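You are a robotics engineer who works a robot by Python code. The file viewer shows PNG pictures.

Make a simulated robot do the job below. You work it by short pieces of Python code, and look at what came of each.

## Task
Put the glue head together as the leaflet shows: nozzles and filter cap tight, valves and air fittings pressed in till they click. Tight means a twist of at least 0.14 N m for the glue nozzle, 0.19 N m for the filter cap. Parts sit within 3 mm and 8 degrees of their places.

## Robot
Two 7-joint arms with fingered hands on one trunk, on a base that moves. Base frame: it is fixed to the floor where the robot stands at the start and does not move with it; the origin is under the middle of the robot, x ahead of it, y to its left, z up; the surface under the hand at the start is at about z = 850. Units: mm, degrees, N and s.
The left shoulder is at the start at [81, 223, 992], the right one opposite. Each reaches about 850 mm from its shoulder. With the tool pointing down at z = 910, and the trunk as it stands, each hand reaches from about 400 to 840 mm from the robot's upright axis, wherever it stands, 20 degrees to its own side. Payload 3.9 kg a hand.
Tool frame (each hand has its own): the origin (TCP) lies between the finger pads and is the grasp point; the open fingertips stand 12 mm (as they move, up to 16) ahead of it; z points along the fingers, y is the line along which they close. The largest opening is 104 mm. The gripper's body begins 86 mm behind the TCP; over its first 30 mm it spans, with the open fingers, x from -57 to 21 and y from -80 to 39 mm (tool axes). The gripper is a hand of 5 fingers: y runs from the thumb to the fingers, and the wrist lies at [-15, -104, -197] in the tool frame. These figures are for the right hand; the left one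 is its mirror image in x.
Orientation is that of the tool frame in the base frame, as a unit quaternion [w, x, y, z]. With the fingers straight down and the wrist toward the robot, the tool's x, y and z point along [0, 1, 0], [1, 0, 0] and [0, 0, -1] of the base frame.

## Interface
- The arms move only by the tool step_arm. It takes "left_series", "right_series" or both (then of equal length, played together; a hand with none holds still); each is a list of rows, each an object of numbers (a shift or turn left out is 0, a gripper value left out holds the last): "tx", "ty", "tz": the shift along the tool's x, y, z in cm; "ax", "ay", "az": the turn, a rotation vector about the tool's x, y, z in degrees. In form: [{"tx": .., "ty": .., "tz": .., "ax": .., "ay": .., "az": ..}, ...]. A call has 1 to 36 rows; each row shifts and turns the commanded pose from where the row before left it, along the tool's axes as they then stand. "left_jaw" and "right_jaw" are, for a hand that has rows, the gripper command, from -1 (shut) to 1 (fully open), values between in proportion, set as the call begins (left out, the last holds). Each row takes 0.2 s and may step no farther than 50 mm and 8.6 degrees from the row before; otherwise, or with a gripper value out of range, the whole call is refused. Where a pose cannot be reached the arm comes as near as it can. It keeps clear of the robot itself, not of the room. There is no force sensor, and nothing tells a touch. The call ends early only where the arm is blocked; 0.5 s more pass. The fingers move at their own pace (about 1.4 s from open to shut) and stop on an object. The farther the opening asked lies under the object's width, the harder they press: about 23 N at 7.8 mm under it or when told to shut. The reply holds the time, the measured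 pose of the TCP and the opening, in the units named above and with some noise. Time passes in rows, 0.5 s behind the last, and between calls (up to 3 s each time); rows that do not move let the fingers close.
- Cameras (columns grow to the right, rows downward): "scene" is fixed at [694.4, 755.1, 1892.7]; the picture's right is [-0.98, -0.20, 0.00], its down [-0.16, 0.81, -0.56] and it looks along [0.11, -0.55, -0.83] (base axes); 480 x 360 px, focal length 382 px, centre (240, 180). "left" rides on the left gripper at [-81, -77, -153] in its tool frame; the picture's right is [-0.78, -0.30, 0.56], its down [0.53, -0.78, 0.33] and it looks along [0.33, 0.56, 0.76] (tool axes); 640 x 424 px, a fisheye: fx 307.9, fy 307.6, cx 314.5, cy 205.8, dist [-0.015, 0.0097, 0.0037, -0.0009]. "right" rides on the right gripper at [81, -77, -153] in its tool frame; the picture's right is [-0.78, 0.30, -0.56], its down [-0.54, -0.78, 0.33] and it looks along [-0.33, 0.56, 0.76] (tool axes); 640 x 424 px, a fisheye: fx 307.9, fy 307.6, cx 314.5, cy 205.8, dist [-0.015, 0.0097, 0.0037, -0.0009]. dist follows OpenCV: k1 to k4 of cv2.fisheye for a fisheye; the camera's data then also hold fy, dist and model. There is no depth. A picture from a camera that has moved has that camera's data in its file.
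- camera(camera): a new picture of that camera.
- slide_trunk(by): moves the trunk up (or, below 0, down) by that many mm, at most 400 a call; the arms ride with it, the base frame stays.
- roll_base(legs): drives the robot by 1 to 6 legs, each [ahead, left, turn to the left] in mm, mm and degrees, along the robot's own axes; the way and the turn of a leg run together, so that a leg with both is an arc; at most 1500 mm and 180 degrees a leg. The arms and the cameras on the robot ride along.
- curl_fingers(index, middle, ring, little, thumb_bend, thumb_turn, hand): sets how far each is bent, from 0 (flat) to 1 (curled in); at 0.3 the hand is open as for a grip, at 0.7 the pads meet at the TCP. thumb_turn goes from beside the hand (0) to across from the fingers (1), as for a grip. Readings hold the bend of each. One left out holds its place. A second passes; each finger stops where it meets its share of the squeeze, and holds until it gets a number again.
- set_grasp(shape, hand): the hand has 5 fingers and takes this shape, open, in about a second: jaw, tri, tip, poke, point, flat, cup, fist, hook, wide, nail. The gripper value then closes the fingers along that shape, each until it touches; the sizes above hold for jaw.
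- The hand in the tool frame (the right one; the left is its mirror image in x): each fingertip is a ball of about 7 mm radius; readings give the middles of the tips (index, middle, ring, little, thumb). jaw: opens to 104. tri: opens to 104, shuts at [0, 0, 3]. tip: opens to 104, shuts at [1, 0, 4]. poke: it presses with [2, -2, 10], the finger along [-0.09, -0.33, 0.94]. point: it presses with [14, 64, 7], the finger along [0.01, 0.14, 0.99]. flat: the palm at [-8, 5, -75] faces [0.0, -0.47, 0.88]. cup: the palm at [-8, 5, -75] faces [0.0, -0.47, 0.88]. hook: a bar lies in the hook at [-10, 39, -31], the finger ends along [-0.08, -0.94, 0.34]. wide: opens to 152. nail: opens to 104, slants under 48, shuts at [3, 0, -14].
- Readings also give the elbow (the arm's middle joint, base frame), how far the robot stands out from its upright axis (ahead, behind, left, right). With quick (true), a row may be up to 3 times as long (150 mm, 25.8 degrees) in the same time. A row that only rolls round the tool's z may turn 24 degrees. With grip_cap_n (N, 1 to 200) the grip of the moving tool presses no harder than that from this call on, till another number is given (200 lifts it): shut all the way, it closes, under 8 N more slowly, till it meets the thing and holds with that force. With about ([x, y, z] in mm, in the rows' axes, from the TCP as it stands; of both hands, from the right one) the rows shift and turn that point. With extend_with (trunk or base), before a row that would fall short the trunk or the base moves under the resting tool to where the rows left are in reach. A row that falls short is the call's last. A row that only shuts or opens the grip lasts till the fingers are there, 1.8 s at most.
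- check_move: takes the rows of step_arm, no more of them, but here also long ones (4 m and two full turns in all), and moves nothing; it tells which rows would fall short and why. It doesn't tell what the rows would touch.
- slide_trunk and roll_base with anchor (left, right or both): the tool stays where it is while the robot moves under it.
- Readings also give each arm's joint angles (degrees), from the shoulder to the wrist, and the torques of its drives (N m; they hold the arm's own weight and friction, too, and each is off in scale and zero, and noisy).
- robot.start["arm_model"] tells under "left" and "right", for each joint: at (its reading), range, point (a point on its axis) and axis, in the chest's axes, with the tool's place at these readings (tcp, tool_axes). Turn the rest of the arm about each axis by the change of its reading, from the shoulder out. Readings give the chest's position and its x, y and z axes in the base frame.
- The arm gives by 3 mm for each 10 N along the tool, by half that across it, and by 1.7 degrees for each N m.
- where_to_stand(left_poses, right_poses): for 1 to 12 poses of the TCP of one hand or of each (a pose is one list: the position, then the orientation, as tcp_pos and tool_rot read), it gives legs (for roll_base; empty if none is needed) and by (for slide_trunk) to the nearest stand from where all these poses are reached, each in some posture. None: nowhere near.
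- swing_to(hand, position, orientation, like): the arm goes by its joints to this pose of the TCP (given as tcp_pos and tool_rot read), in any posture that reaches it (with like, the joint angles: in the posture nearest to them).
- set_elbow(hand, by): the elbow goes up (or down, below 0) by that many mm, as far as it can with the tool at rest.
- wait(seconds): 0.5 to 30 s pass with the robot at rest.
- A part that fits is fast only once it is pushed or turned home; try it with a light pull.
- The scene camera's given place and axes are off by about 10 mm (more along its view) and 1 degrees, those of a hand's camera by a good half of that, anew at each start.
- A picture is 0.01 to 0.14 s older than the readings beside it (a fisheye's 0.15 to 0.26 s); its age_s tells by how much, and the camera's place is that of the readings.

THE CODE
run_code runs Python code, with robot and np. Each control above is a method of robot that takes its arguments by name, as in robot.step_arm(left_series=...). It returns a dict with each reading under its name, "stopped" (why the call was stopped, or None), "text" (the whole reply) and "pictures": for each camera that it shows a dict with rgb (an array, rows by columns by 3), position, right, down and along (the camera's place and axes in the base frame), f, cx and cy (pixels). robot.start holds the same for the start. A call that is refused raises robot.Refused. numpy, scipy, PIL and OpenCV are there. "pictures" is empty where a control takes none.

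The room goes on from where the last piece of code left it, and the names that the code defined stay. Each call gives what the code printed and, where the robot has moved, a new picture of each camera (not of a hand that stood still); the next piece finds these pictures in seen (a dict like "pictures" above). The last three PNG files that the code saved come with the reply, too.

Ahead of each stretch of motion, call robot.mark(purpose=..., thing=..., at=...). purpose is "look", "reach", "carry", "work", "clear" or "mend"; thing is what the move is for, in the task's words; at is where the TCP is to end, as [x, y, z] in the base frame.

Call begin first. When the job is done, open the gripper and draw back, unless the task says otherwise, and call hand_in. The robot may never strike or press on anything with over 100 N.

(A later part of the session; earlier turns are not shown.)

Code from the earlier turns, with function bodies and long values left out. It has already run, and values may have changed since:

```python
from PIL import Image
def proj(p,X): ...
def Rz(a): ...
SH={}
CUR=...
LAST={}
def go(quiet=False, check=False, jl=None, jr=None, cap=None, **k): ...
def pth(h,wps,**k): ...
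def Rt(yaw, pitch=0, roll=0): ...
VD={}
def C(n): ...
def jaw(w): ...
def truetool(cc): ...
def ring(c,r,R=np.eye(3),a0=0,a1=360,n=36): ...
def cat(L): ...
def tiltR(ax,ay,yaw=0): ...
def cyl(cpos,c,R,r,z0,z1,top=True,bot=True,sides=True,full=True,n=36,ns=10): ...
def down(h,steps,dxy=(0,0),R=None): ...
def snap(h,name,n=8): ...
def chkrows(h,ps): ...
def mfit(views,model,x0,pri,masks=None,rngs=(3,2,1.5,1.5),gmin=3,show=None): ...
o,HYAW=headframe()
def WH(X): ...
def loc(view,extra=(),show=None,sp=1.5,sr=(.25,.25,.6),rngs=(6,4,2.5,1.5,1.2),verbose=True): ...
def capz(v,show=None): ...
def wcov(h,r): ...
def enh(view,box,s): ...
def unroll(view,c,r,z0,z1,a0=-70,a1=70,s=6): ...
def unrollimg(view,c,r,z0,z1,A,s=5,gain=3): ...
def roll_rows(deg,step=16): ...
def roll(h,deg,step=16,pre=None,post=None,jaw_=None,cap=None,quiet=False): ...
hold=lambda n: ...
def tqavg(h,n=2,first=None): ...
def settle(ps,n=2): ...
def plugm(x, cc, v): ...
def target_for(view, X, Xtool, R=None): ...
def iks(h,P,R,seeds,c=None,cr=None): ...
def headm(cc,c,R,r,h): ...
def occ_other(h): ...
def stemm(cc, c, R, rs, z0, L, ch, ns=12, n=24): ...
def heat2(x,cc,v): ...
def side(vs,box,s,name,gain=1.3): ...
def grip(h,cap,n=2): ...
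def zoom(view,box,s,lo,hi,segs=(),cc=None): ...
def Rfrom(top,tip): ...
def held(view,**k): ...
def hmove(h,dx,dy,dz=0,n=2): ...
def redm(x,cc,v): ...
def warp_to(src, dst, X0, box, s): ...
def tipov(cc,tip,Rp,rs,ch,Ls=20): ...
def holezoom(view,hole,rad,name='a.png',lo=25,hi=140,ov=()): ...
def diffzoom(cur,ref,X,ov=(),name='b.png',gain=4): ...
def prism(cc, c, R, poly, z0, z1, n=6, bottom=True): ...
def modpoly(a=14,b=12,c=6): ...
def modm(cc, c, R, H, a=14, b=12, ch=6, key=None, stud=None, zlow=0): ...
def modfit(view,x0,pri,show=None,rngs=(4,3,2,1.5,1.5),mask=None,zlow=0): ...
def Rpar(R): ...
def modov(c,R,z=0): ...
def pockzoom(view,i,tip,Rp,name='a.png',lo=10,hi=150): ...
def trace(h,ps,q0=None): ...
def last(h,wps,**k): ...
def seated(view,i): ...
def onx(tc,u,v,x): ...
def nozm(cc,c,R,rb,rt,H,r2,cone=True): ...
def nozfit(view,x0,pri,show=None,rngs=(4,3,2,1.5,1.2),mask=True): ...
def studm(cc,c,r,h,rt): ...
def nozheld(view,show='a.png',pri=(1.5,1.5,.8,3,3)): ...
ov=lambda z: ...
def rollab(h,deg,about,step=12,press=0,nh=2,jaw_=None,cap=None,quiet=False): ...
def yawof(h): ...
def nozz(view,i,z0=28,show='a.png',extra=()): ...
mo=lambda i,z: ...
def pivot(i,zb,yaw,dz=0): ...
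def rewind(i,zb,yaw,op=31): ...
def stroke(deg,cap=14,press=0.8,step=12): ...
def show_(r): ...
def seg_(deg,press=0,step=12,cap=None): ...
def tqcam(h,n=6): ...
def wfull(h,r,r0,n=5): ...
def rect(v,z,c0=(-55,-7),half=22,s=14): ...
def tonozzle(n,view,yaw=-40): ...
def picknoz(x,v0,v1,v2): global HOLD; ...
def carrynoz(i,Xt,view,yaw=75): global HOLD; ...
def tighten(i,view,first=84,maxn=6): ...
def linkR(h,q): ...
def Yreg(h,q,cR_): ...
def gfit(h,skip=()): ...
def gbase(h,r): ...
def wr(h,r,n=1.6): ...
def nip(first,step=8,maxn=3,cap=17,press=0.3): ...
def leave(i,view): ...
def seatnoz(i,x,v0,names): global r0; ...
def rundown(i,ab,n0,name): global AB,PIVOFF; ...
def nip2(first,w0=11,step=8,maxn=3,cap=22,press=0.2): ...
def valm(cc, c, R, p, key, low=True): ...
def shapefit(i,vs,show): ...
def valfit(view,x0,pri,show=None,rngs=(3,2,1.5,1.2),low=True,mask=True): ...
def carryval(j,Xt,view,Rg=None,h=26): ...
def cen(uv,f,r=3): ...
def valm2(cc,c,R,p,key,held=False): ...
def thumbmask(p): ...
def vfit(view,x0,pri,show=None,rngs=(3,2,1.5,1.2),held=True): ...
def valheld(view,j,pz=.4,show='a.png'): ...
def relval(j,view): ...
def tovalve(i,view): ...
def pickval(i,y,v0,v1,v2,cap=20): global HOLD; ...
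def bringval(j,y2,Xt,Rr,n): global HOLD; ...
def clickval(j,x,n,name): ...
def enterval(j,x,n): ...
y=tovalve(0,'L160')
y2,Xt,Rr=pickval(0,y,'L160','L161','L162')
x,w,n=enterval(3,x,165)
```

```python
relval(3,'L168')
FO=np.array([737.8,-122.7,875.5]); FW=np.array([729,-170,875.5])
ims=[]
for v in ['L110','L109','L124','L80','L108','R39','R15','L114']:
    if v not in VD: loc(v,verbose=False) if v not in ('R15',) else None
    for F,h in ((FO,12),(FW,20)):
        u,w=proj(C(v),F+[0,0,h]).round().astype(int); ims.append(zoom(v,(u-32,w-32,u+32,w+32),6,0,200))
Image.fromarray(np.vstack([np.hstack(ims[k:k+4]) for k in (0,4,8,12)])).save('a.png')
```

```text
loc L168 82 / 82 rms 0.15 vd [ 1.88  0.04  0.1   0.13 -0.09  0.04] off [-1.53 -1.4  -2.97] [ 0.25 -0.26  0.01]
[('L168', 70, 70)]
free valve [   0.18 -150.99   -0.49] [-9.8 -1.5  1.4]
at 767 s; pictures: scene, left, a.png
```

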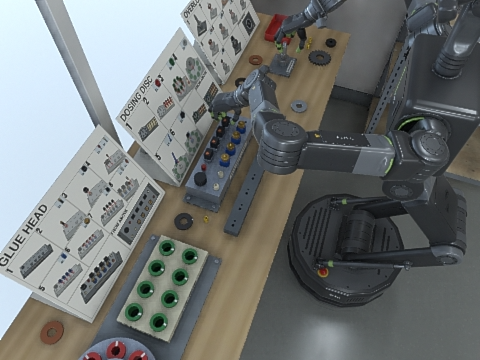

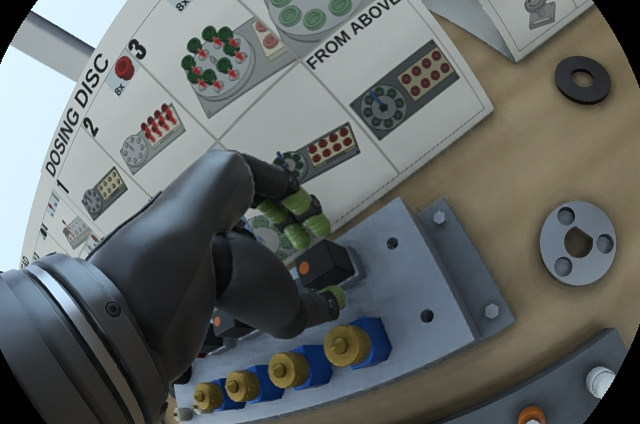

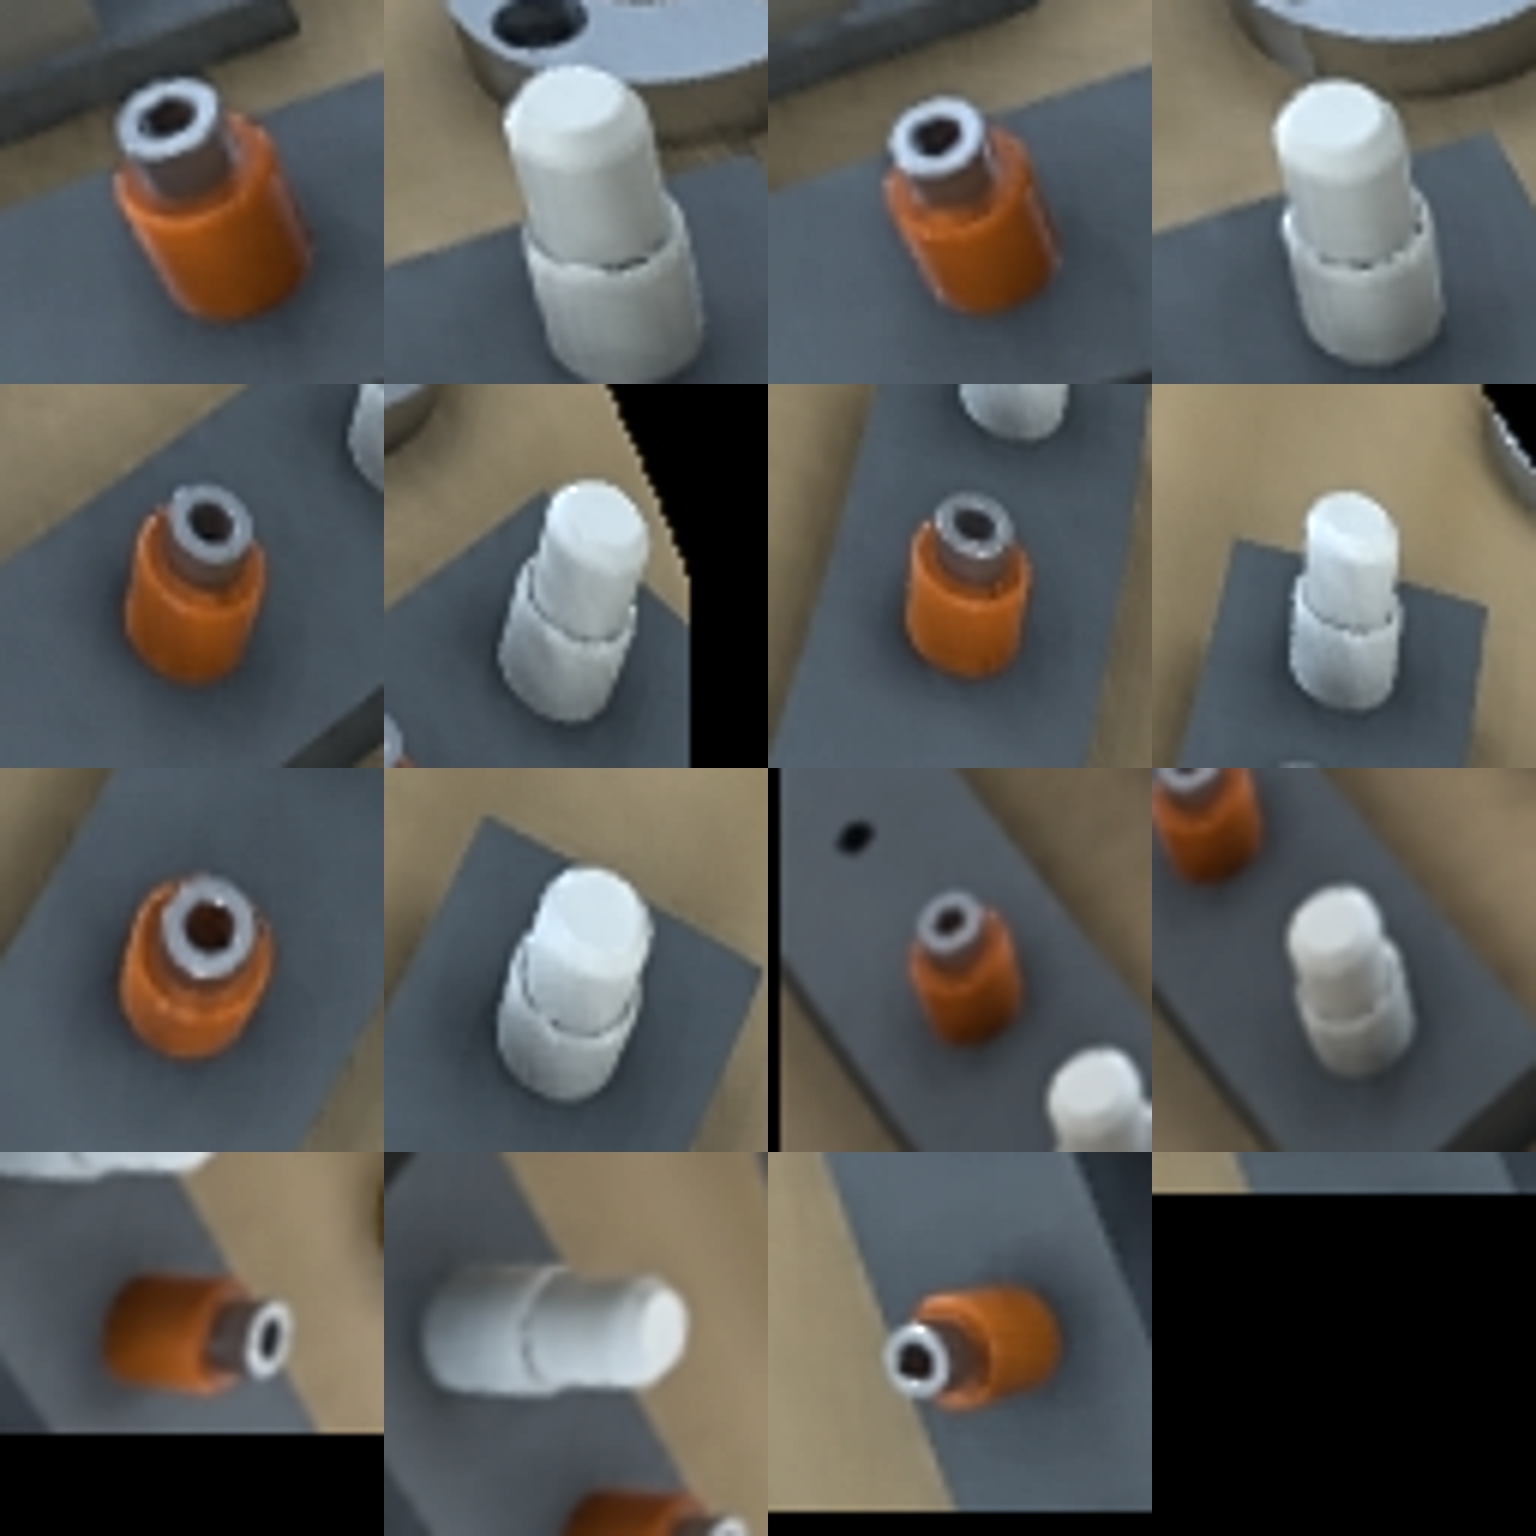

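```python
def fitm(cc,c,R,p,kind,stem=None,lowtop=True):
    cp=cc['position']; v=R.T@(cp-c); az=np.degrees(np.arctan2(v[1],v[0]))
    L=cyl(cp,c,R,p['r'],1.5,p['h']-1.5,top=False,bot=False,ns=7)+[ring(c,p['rb'],R,az-75,az+75,14)]
    if kind=='o':
        L+=[ring(c+R[:,2]*p['H'],p['rt'],R,n=20),ring(c+R[:,2]*p['H'],p['ri'],R,n=12)]
    else:
        L+=cyl(cp,c,R,p['rt'],p['h']+4,p['H']-3,top=False,bot=False,ns=7)+[ring(c+R[:,2]*p['H'],p['ri'],R,az+110,az+250,12),ring(c+R[:,2]*(p['h']+0.3),p['rt']+.2,R,az-60,az+60,8)]
    if stem: L+=stemm(cc,c,R,stem[0],stem[3],stem[1],stem[2],ns=3,n=20)
    return cat(L)
FIT={'o':dict(r=8.5,rb=8.2,h=17,H=25,rt=5.5,ri=2.7),'w':dict(r=8.5,rb=8.2,h=18,H=38,rt=7.2,ri=6)}; FP={}
for kind,F,vs in (('o',FO,['L110','L109','L124','L80','L108','R39','L114','L123','L125']),('w',FW,['L110','L109','L124','L80','L108','R39','L123','L122','L165'])):
    ks=list(FIT[kind])
    x=mfit(vs,lambda x,cc,v: fitm(cc,x[:3],np.eye(3),dict(zip(ks,x[3:])),kind),list(F+[0,0,1])+[FIT[kind][k] for k in ks],[3,3,1.5,1,1,2,4,1,1],rngs=(6,4,3,2,1.5,1.2),show='a.png' if kind=='o' else 'b.png')
    print(kind,x[:3].round(2),WH(x[:3]).round(2),dict(zip(ks,x[3:].round(2).tolist()))); FP[kind]=x
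```

```text
[('L110', 58, 60), ('L109', 60, 60), ('L124', 60, 60), ('L80', 60, 60), ('L108', 60, 60), ('R39', 60, 60), ('L114', 60, 60), ('L123', 60, 60), ('L125', 60, 60)]
o [ 737.47 -123.14  876.7 ] [-148.95 -220.96  -28.11] {'r': 8.58, 'rb': 8.54, 'h': 17.01, 'H': 21.82, 'rt': 2.89, 'ri': 2.89}
[('L110', 39, 51), ('L109', 57, 58), ('L124', 53, 56), ('L80', 47, 48), ('L108', 49, 49), ('R39', 50, 50), ('L123', 61, 61), ('L122', 10, 10), ('L165', 49, 50)]
w [ 728.71 -170.36  876.89] [-148.99 -268.98  -27.92] {'r': 8.56, 'rb': 8.66, 'h': 14.09, 'H': 40.09, 'rt': 6.89, 'ri': 4.38}
at 767 s; pictures: a.png, b.png
```

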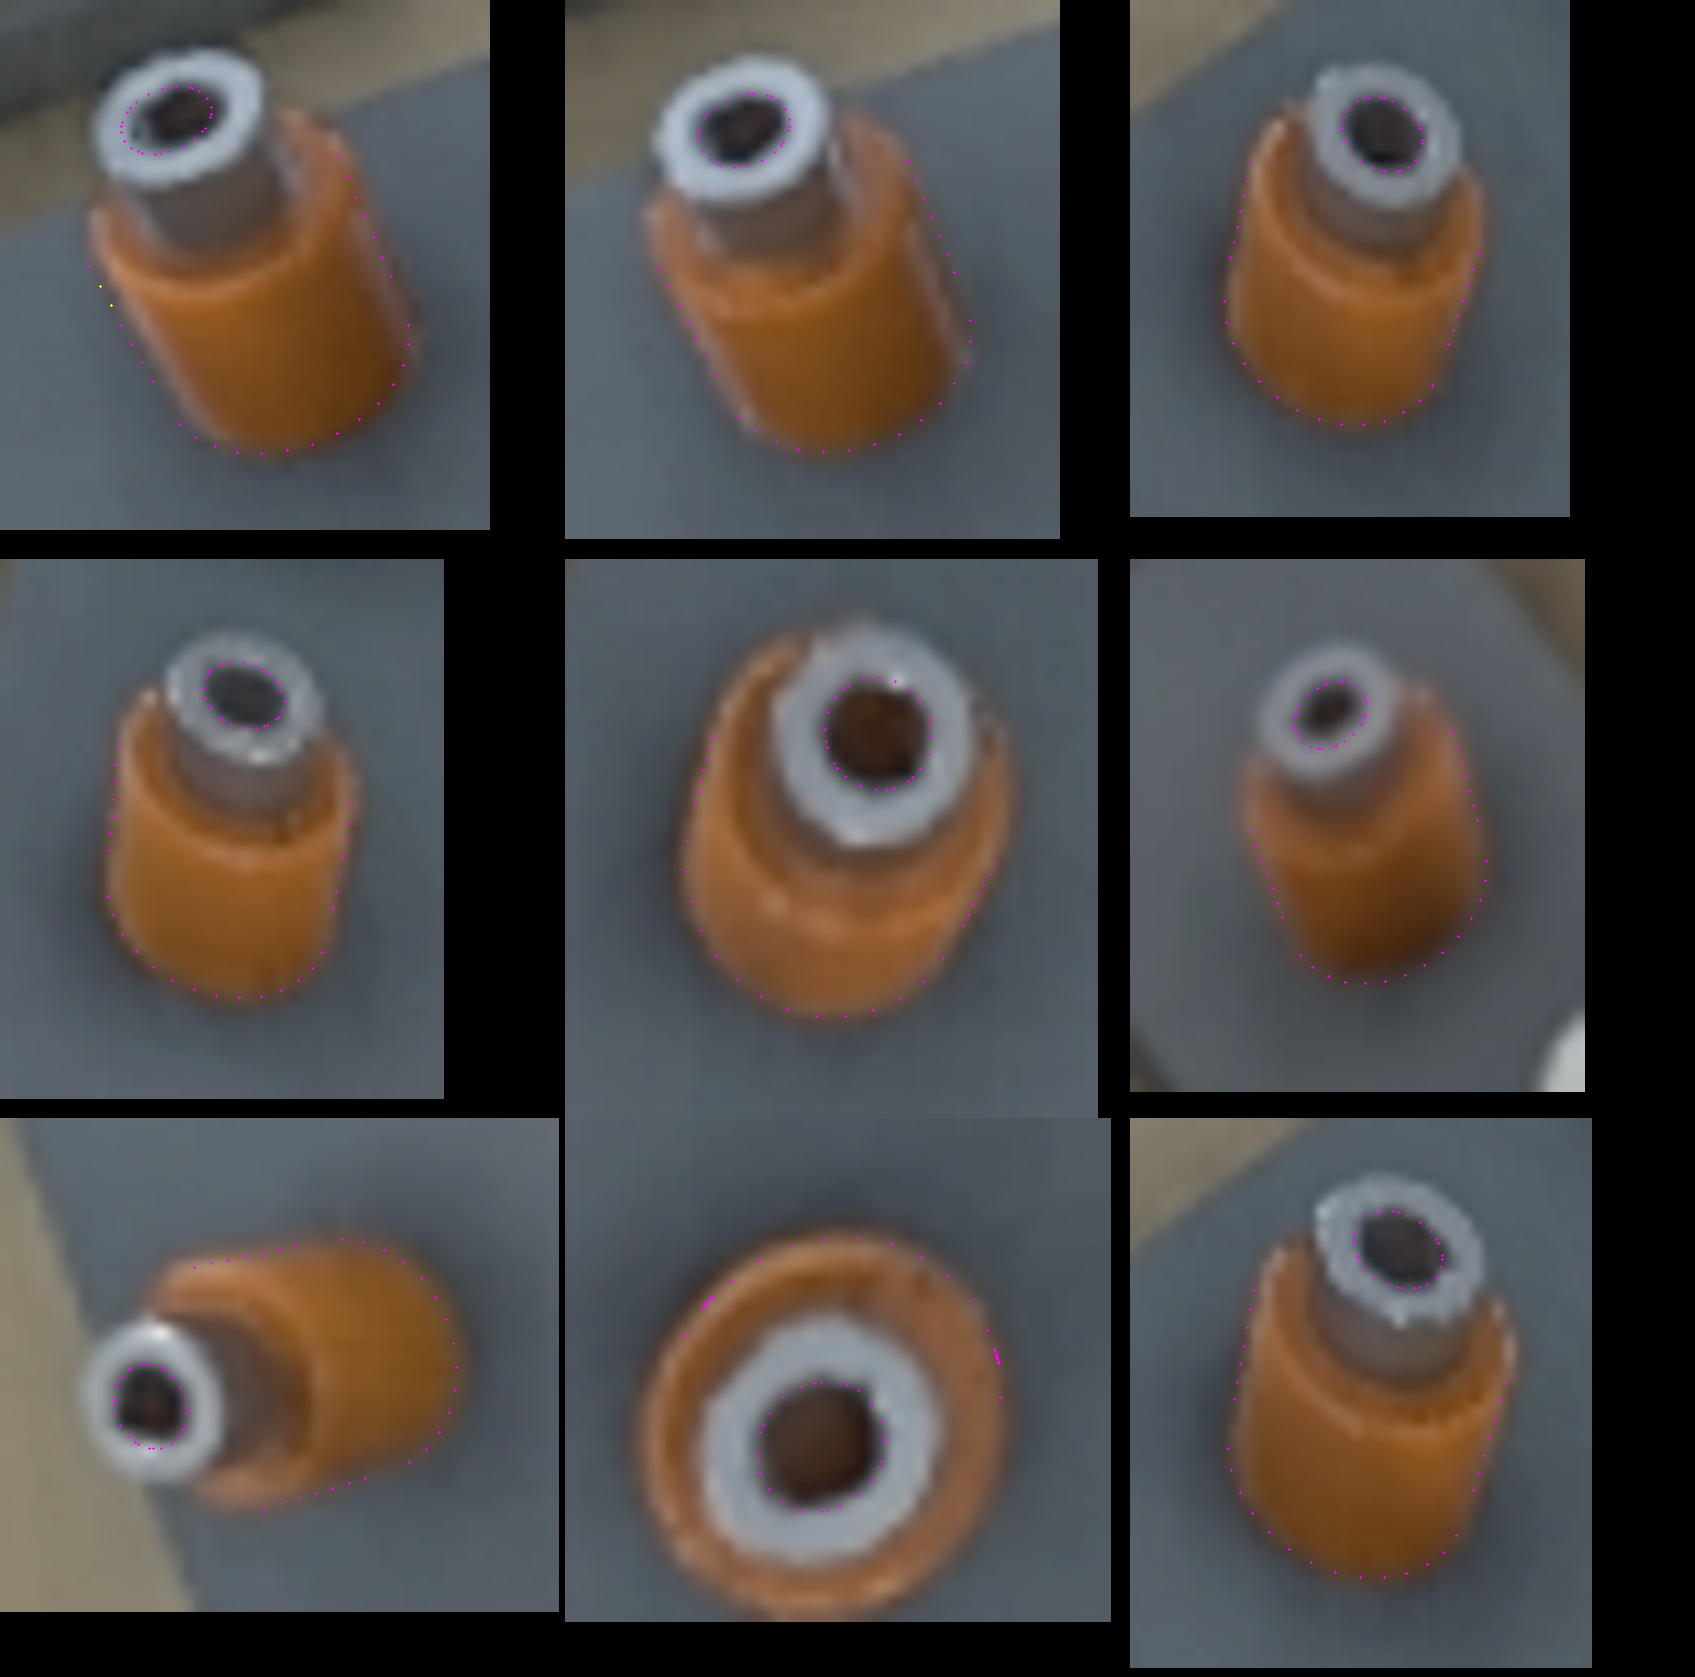

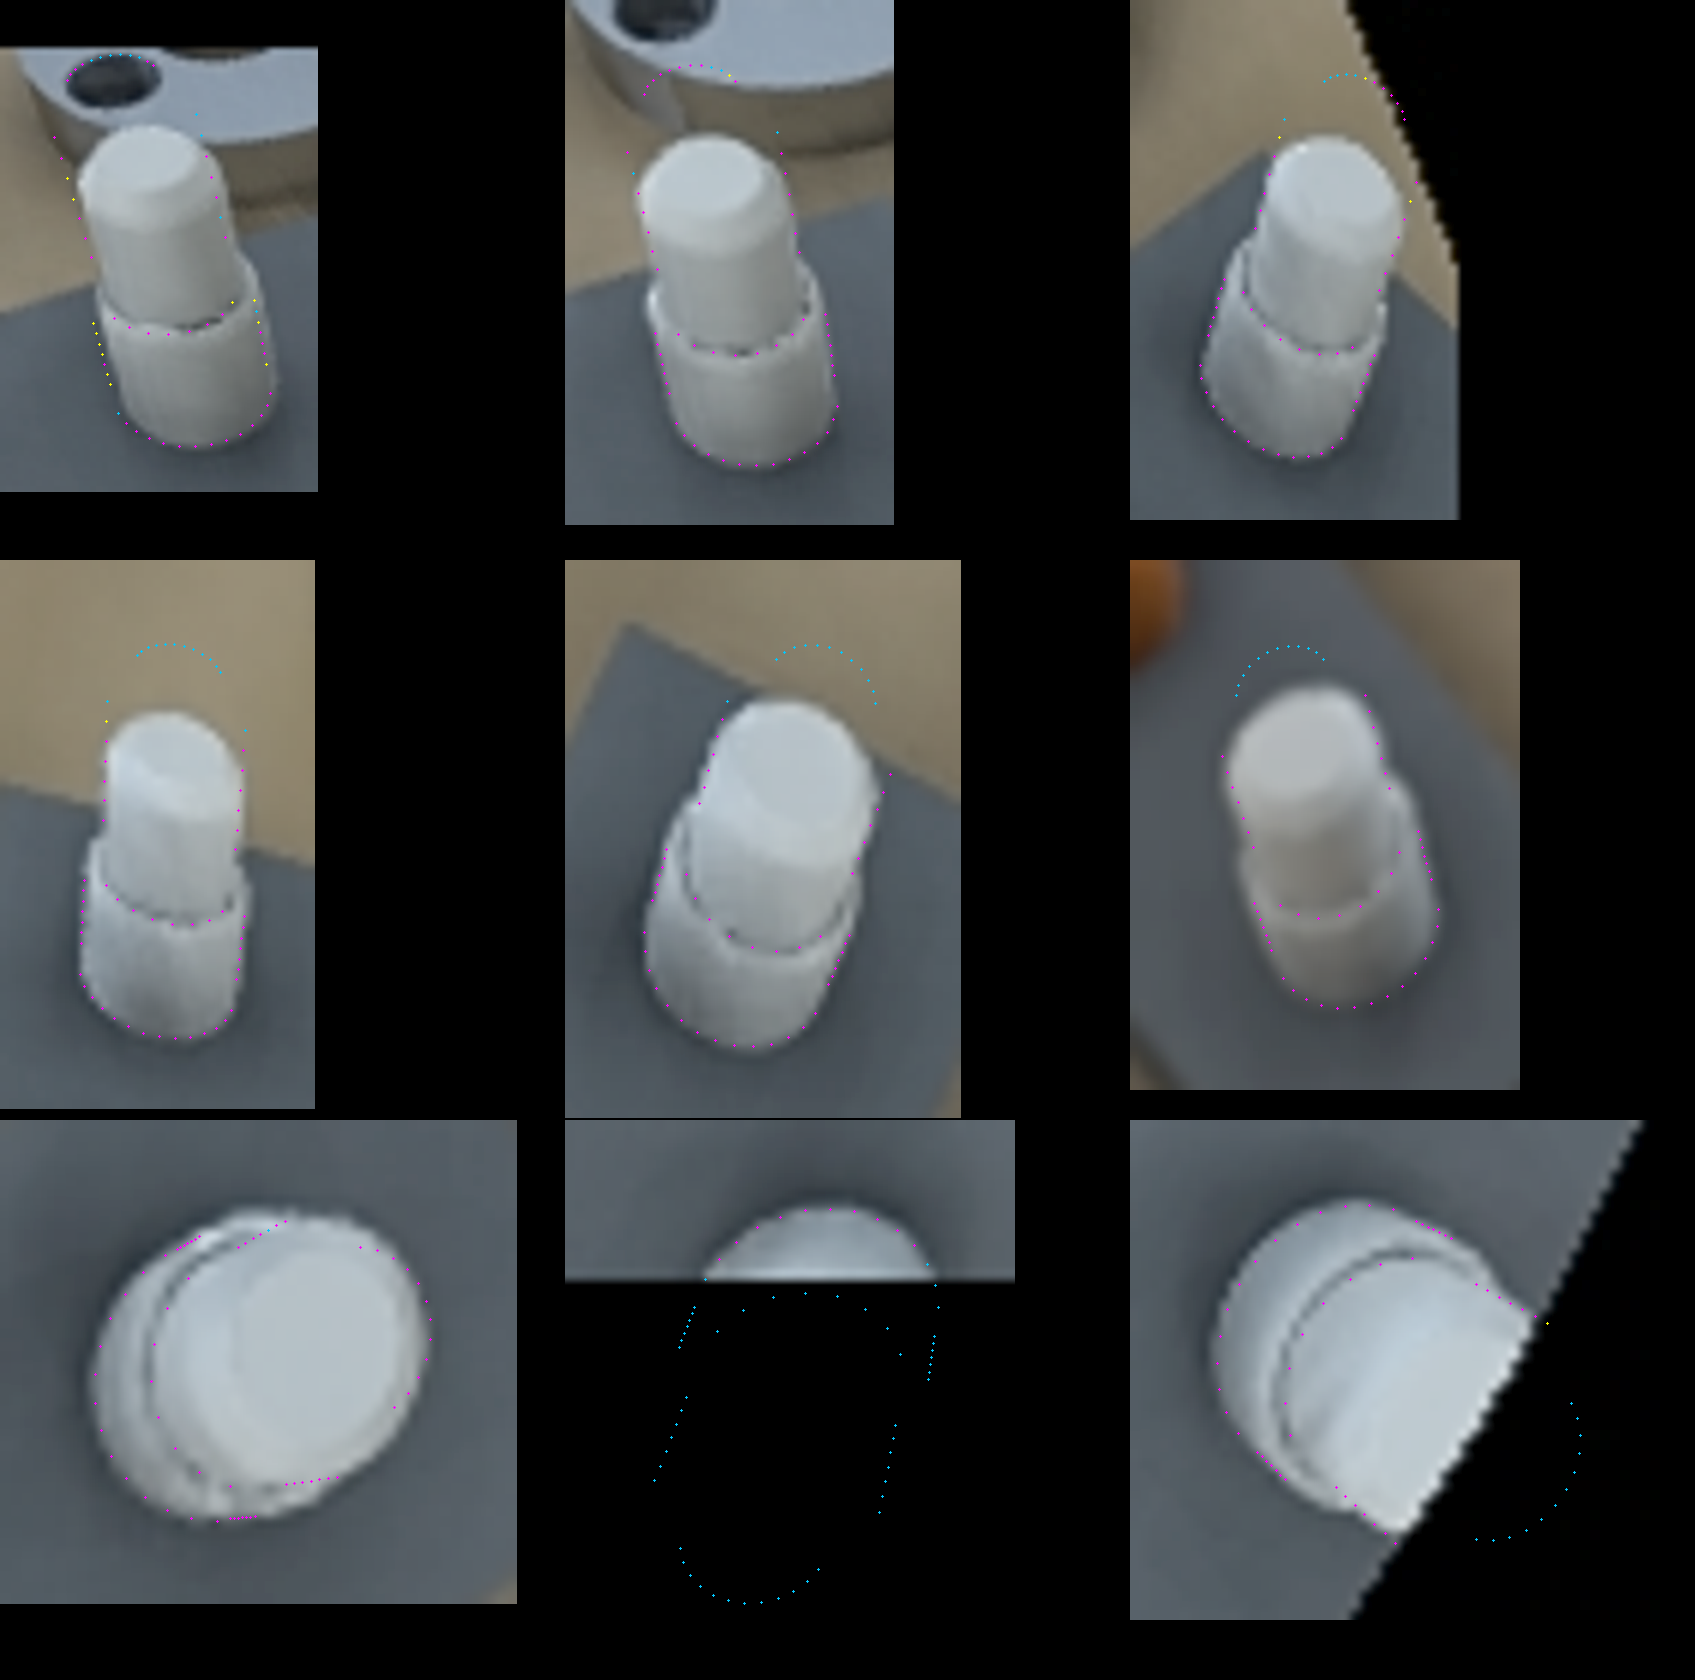

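```python
FIT={'o':dict(r=8.55,rb=8.5,h=14.5,H=21.8,rt=5.3,ri=2.9),'w':dict(r=8.55,rb=8.55,h=14.1,H=31.5,rt=6.95,ri=5.5)}
for kind,vs in (('o',['L109','L124','L80','L108','R39','L114','L123','L125']),('w',['L109','L124','L80','L108','R39','L123','L77','L79'])):
    ks=list(FIT[kind])
    x=mfit(vs,lambda x,cc,v: fitm(cc,x[:3],np.eye(3),dict(zip(ks,x[3:])),kind),list(FP[kind][:3])+[FIT[kind][k] for k in ks],[1,1,1,.5,.5,1,2,.5,.5],rngs=(2.5,2,1.5,1.2),show=None if kind=='o' else 'b.png')
    print(kind,x[:3].round(2),WH(x[:3]).round(2),dict(zip(ks,x[3:].round(2).tolist()))); FP[kind]=x; FIT[kind]=dict(zip(ks,x[3:].tolist()))
best=[]
for v in ['L142','L153','L162','L161','L160','L152','L84','L86']:
    pass
Image.fromarray(np.hstack([np.array(Image.fromarray(SH[v]['rgb']).crop((20,20,260,260)).resize((840,840),Image.BICUBIC)) for v in ('L162','L153')])).save('a.png')
```

```text
[('L109', 60, 60), ('L124', 60, 60), ('L80', 60, 60), ('L108', 60, 60), ('R39', 60, 60), ('L114', 60, 60), ('L123', 60, 60), ('L125', 60, 60)]
o [ 737.49 -123.06  876.84] [-148.94 -220.87  -27.97] {'r': 8.57, 'rb': 8.57, 'h': 14.5, 'H': 21.77, 'rt': 5.41, 'ri': 2.89}
[('L109', 62, 62), ('L124', 62, 62), ('L80', 62, 62), ('L108', 62, 62), ('R39', 61, 62), ('L123', 54, 55), ('L77', 0, 0), ('L79', 62, 62)]
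w [ 728.64 -170.15  876.95] [-149.09 -268.79  -27.86] {'r': 8.55, 'rb': 8.53, 'h': 14.31, 'H': 29.56, 'rt': 7.05, 'ri': 6.48}
at 767 s; pictures: b.png, a.png
```

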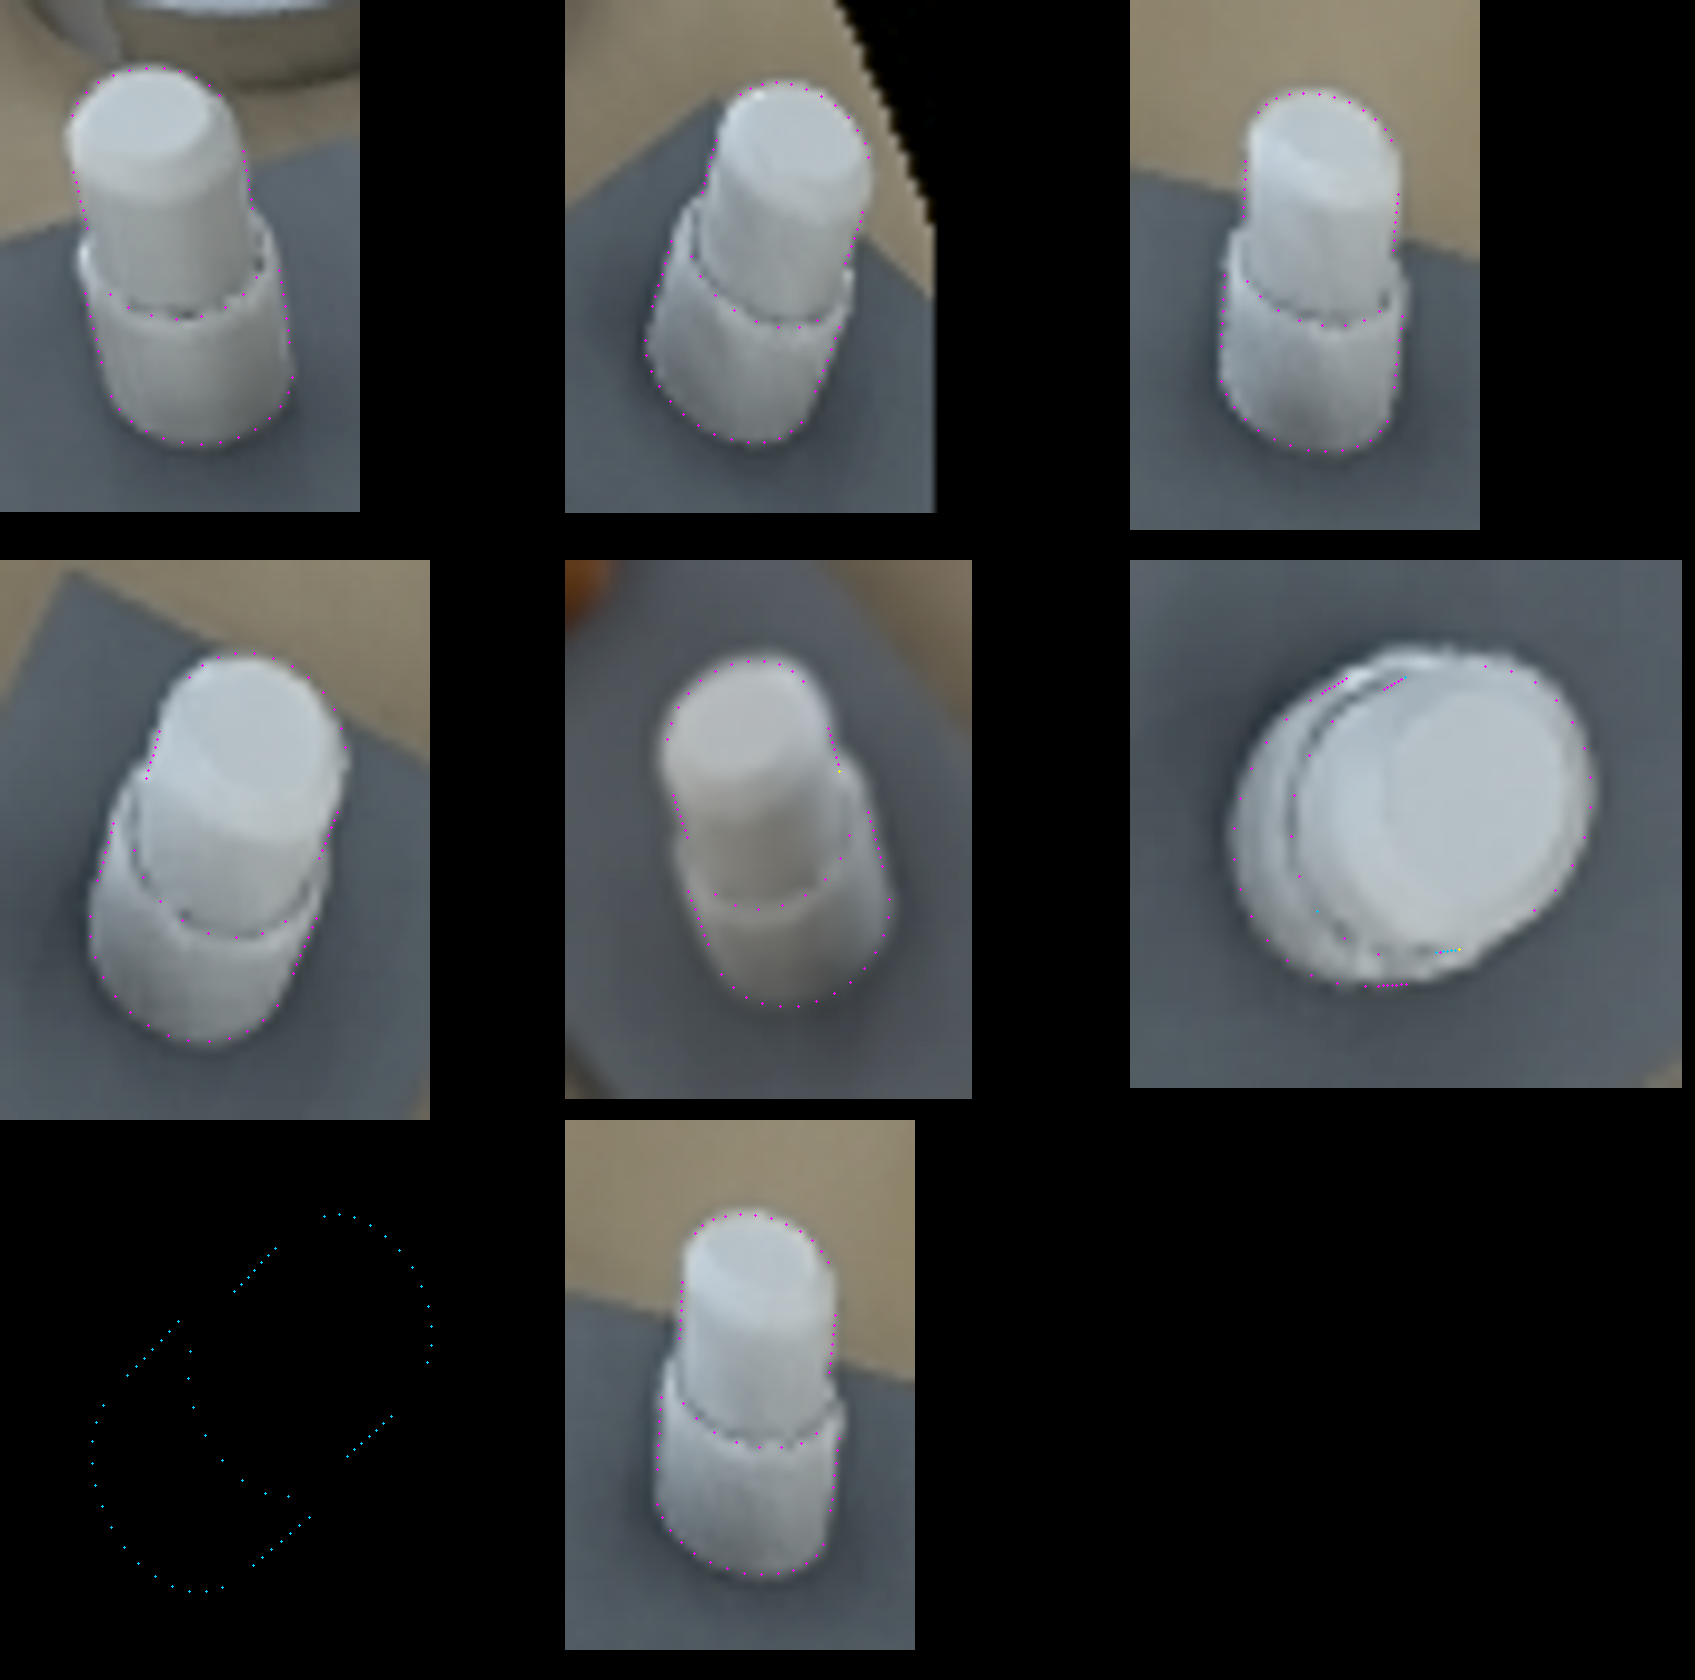

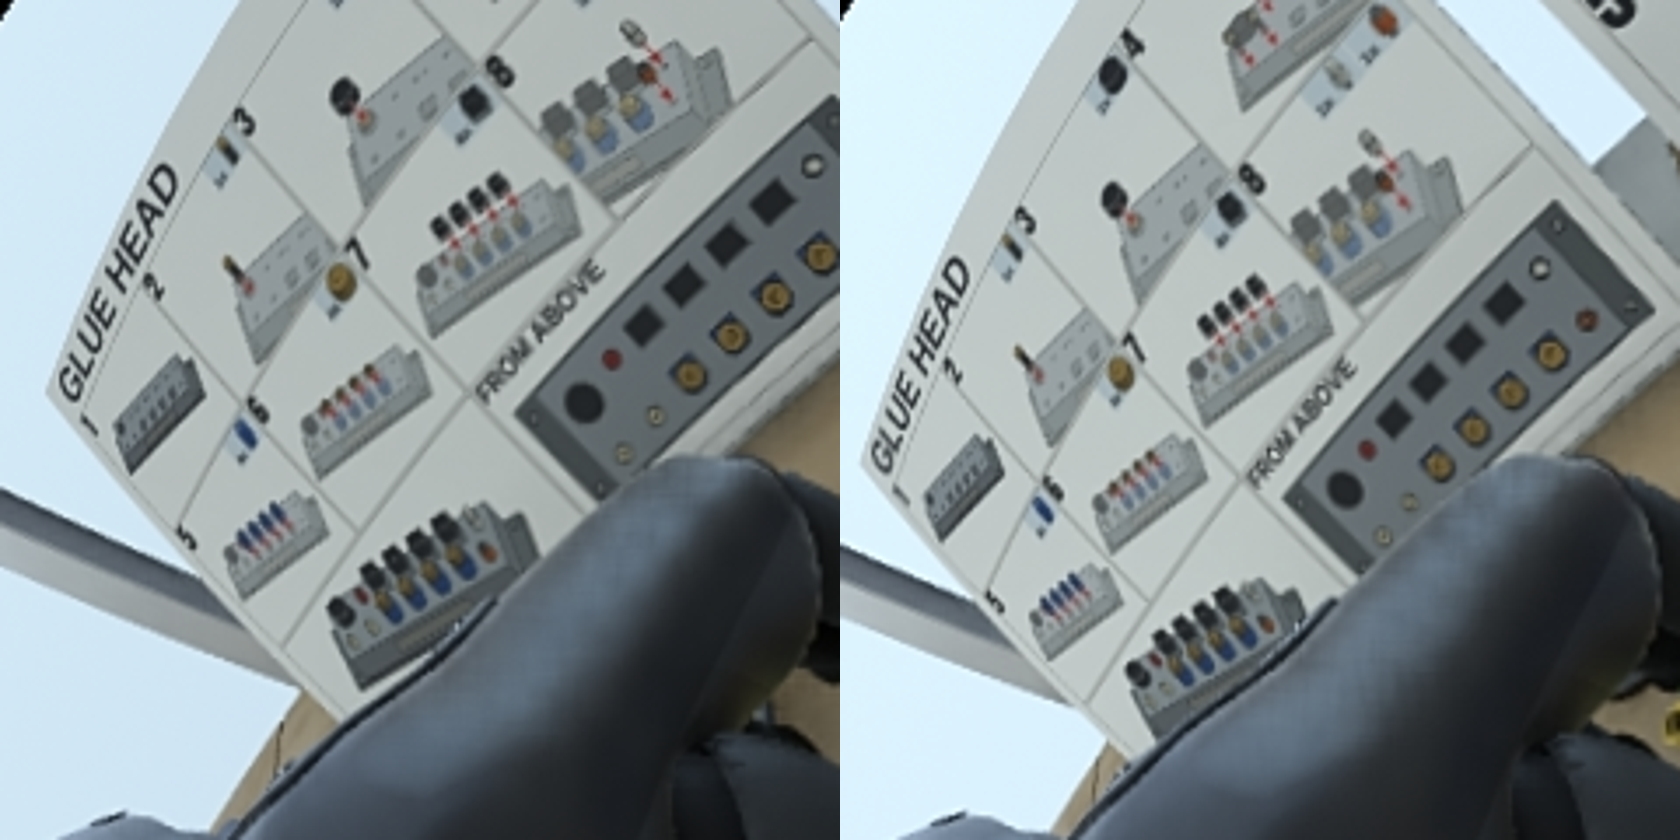

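```python
def ffit(view,kind,x0,pri,show=None,rngs=(3,2,1.5,1.2),stem=None,mask=None):
    vs=[view] if isinstance(view,str) else view
    return mfit(vs,lambda x,cc,v: fitm(cc,x[:3],tiltR(x[3],x[4]),FIT[kind],kind,stem),x0,pri,masks={v:(mask or thumbmask)(SH[v]) for v in vs},rngs=rngs,show=show)
XT_F=np.array([2.0,-0.5,13.0])   # underside of the body in the tool frame
def tofit(kind,view,yaw):
    c=FP[kind][:3]; Rg=Rt(yaw); Pg=c-Rg@XT_F-np.array([-2.6,-1.6,-2.6]); hov=42 if kind=='w' else 34
    robot.mark(purpose='reach',thing='orange air fitting' if kind=='o' else 'white air fitting',at=Pg.round().tolist())
    P,R=CUR['left']
    ps=pth('left',[(np.r_[P[:2],max(P[2]+28,968)],R),(np.r_[0.5*P[:2]+0.5*Pg[:2],978],Rg),(Pg+[4,2,hov+28],Rg),(Pg+[0,0,hov],Rg)],v=24,blend=12)
    t=chkrows('left',ps+[(Pg,Rg)]).split('left fingertips')[0]; print(t)
    if not t.startswith('every'): return None
    r=go(left=settle(ps),jl=jaw(28)); snap('left',view); loc(view)
    y=ffit(view,kind,list(c)+[0,0],[2,2,.4,.1,.1],show='a.png',rngs=(4,3,2,1.5,1.2)); print(y.round(2),(y[:3]-c).round(2)); return y
y=tofit('o','L169',-10.3)
```

```text
every row is in reach

left P [ 738.3 -126.1  922.6] err [-1.9 -2.6 -3.8] rerr [ 0.2 -0.1 -0.2] w 25.9 q [104.5, 16.2, -111.6, 118.9, 54.2, -78.1, 109.7] tq [13.41, 1.56, 5.79, -1.09, -0.68, -0.17, -0.04] elb [709.4, 181.7, 1230.7]
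t 769.6 stopped None chest [315.4, -59.4, 1170.5]
loc L169 30 / 31 rms 0.17 vd [ 0.31  0.28  0.39  0.01 -0.02 -0.04] off [-1.97 -2.76 -4.04] [ 0.13 -0.25 -0.14]
[('L169', 56, 56)]
[ 736.71 -123.3   876.95   -0.01    0.  ] [-0.78 -0.24  0.11]
at 770 s; pictures: scene, left, a.png
```

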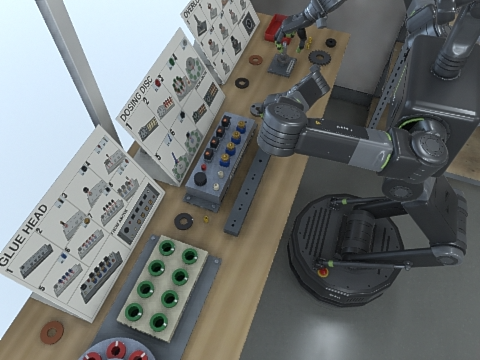

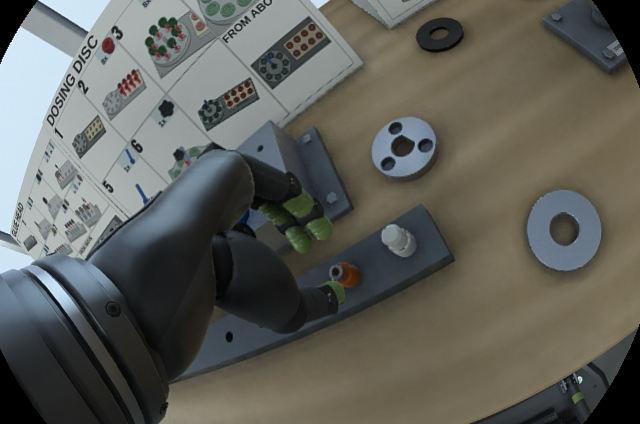

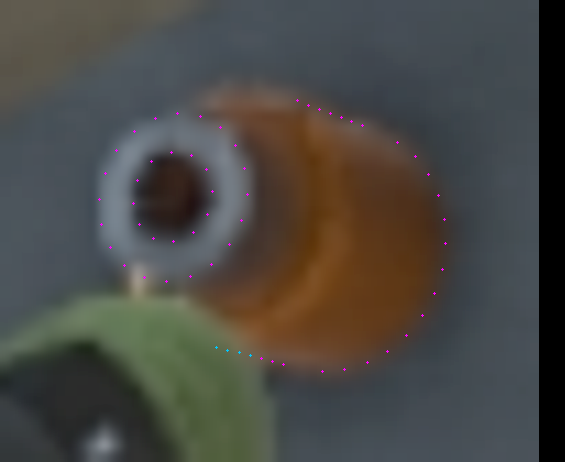

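```python
Image.fromarray(SH['L169']['rgb']).resize((1280,848),Image.LANCZOS).save('a.png')
y=ffit('L169','o',list(FP['o'][:3])+[0,0],[2,2,.4,.1,.1],show='b.png',rngs=(4,3,2,1.5,1.2)); print(y)
print(target_for('L169',y[:3],XT_F))
print(LAST['r']['left_fingertips'], LAST['r']['left_width'])
print(FIT)
```

```text
[('L169', 56, 56)]
[ 736.71127545 -123.29623155  876.95059074   -0.0066695     0.0023318 ]
[ 738.81496903 -122.59075996  893.98723294]
[[-8.1, 21.3, 4.5], [8.7, 21.1, 4.2], [24.5, -6.7, -56.1], [35.8, -8.4, -62.1], [0.1, -22.8, 2.8]] 25.9
{'o': {'r': 8.568900289896074, 'rb': 8.56954463334116, 'h': 14.501445208936609, 'H': 21.765662964142486, 'rt': 5.411614314186873, 'ri': 2.8864604430665857}, 'w': {'r': 8.54767822000276, 'rb': 8.52675710286907, 'h': 14.312831205292667, 'H': 29.56385883604209, 'rt': 7.045264623165887, 'ri': 6.482103413227814}}
at 770 s; pictures: a.png, b.png
```

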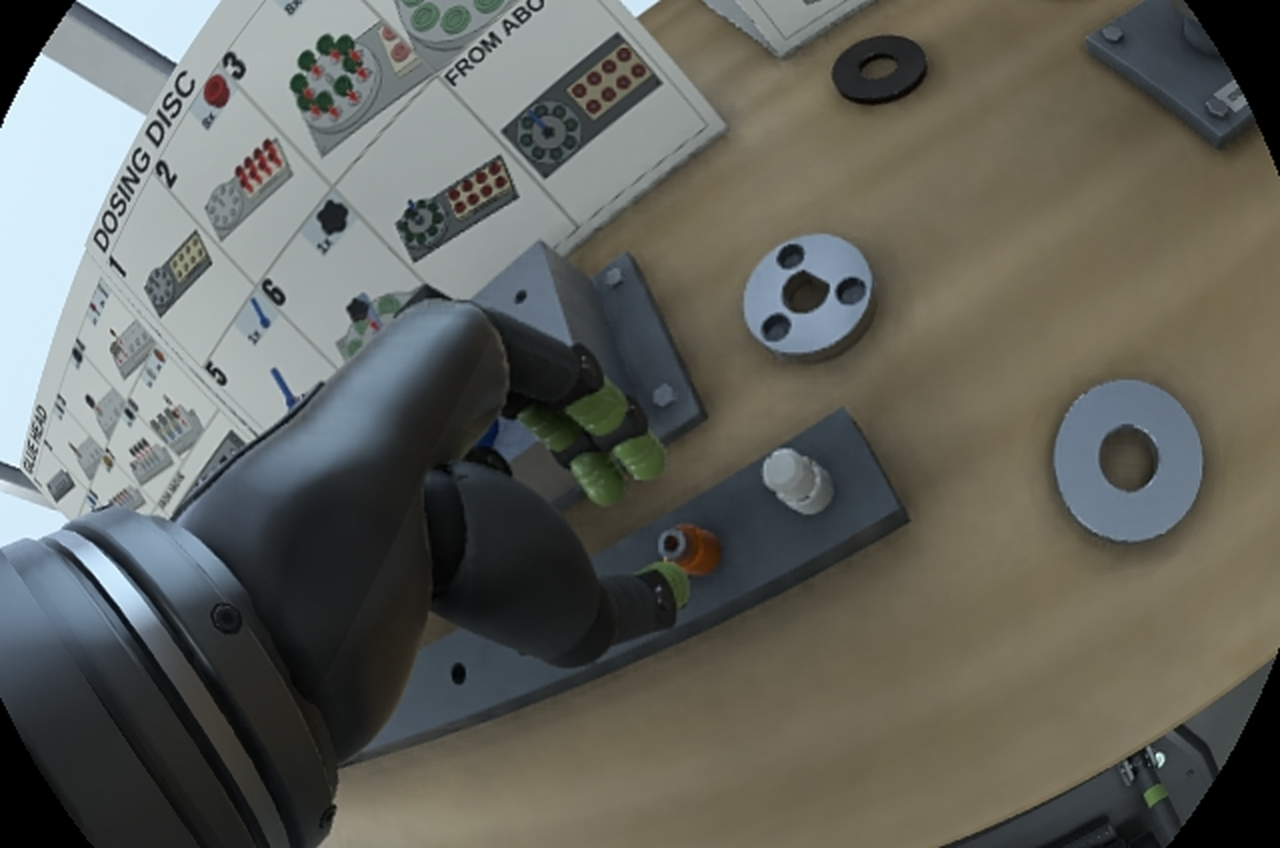

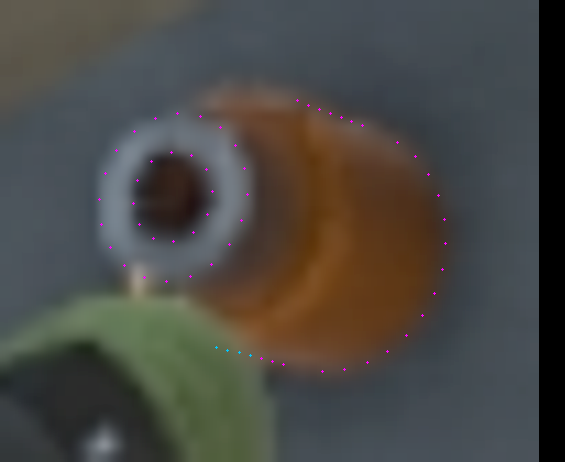

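```python
T=target_for('L169',y[:3],XT_F); R=CUR['left'][1]
T=T+np.array([0.3,0.1,-0.3])
robot.mark(purpose='reach',thing='orange air fitting',at=T.round().tolist())
ps=pth('left',[(T+[0,0,12],R),(T,R)],v=9,blend=4)
r=go(left=settle(ps)); snap('left','L170'); c=loc('L170')
y2=ffit('L170','o',list(y[:3])+[0,0],[2,2,.4,.1,.1],show='a.png',rngs=(4,3,2,1.5,1.2))
Pt,Rr=truetool(c); print(y2.round(2),'in tool',(Rr.T@(y2[:3]-Pt)).round(2)); print(wr('left',r).round(2))
```

```text
left P [ 737.8 -124.4  890.4] err [-1.3 -1.9 -3.3] rerr [ 0.1 -0.1 -0. ] w 25.9 q [100.4, 15.4, -115.0, 117.5, 48.8, -76.7, 112.0] tq [14.76, 0.34, 6.02, -0.14, -0.66, -0.31, 0.02] elb [712.1, 177.6, 1211.9]
t 771.3 stopped None chest [313.8, -59.5, 1175.3]
loc L170 33 / 34 rms 0.12 vd [ 0.05 -0.02 -0.15 -0.01 -0.03 -0.18] off [-1.34 -1.52 -3.42] [ 0.1  -0.16 -0.19]
[('L170', 59, 60)]
[ 736.51 -123.16  877.05   -0.      0.01] in tool [ 0.58 -1.43 13.21]
[-0.75  0.93  1.6  -0.03]
at 771 s; pictures: scene, left, a.png
```

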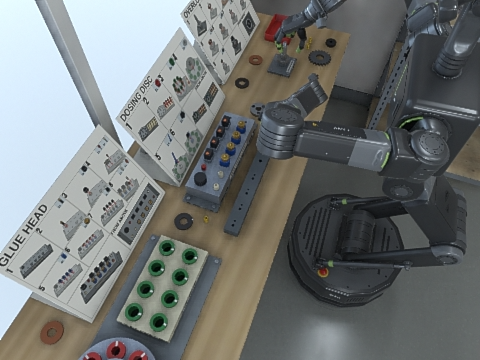

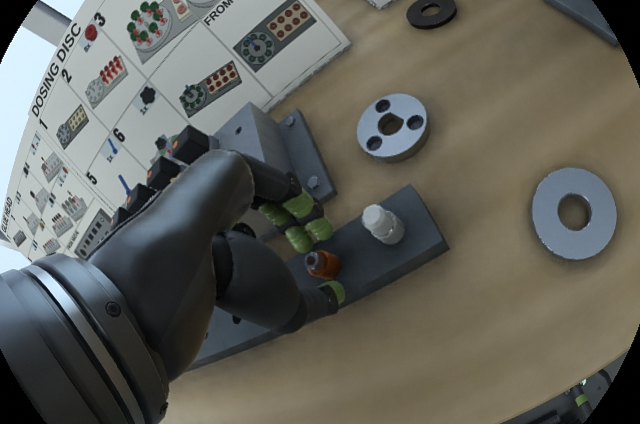

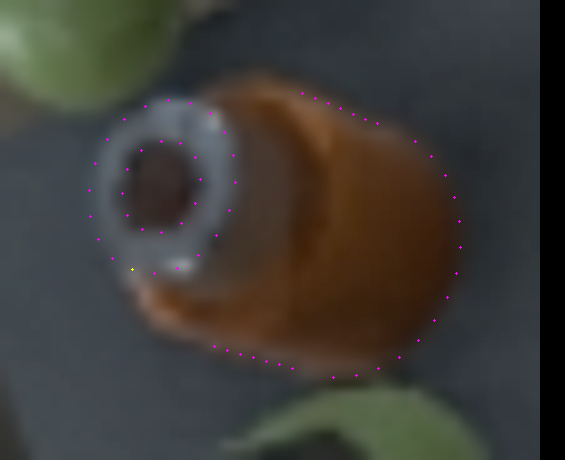

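```python
robot.mark(purpose='reach',thing='orange air fitting',at=CUR['left'][0].round().tolist())
r=grip('left',17); print(wr('left',r).round(2))
snap('left','L171'); c=loc('L171')
y3=ffit('L171','o',list(y2[:3])+[0,0],[1,1,.4,1,1],show='a.png',rngs=(3,2,1.5,1.2))
Pt,Rr=truetool(c); print(y3.round(2),'in tool',(Rr.T@(y3[:3]-Pt)).round(2))
```

```text
tips [-9.2, 9.2, 3.7] [9.0, 9.5, 3.5] [-0.3, -14.1, 2.6] w 6.9 (array([ 0.06, -0.61]), 13.49, 3.27)
[-1.05  1.1   0.69 -0.02]
loc L171 33 / 34 rms 0.17 vd [ 0.59 -0.15 -0.27 -0.05 -0.07 -0.09] off [-0.89 -1.72 -3.32] [ 0.07 -0.2  -0.12]
[('L171', 47, 47)]
[ 737.38 -122.76  877.2     1.11    1.67] in tool [ 1.25 -1.13 13.16]
at 774 s; pictures: scene, left, a.png
```

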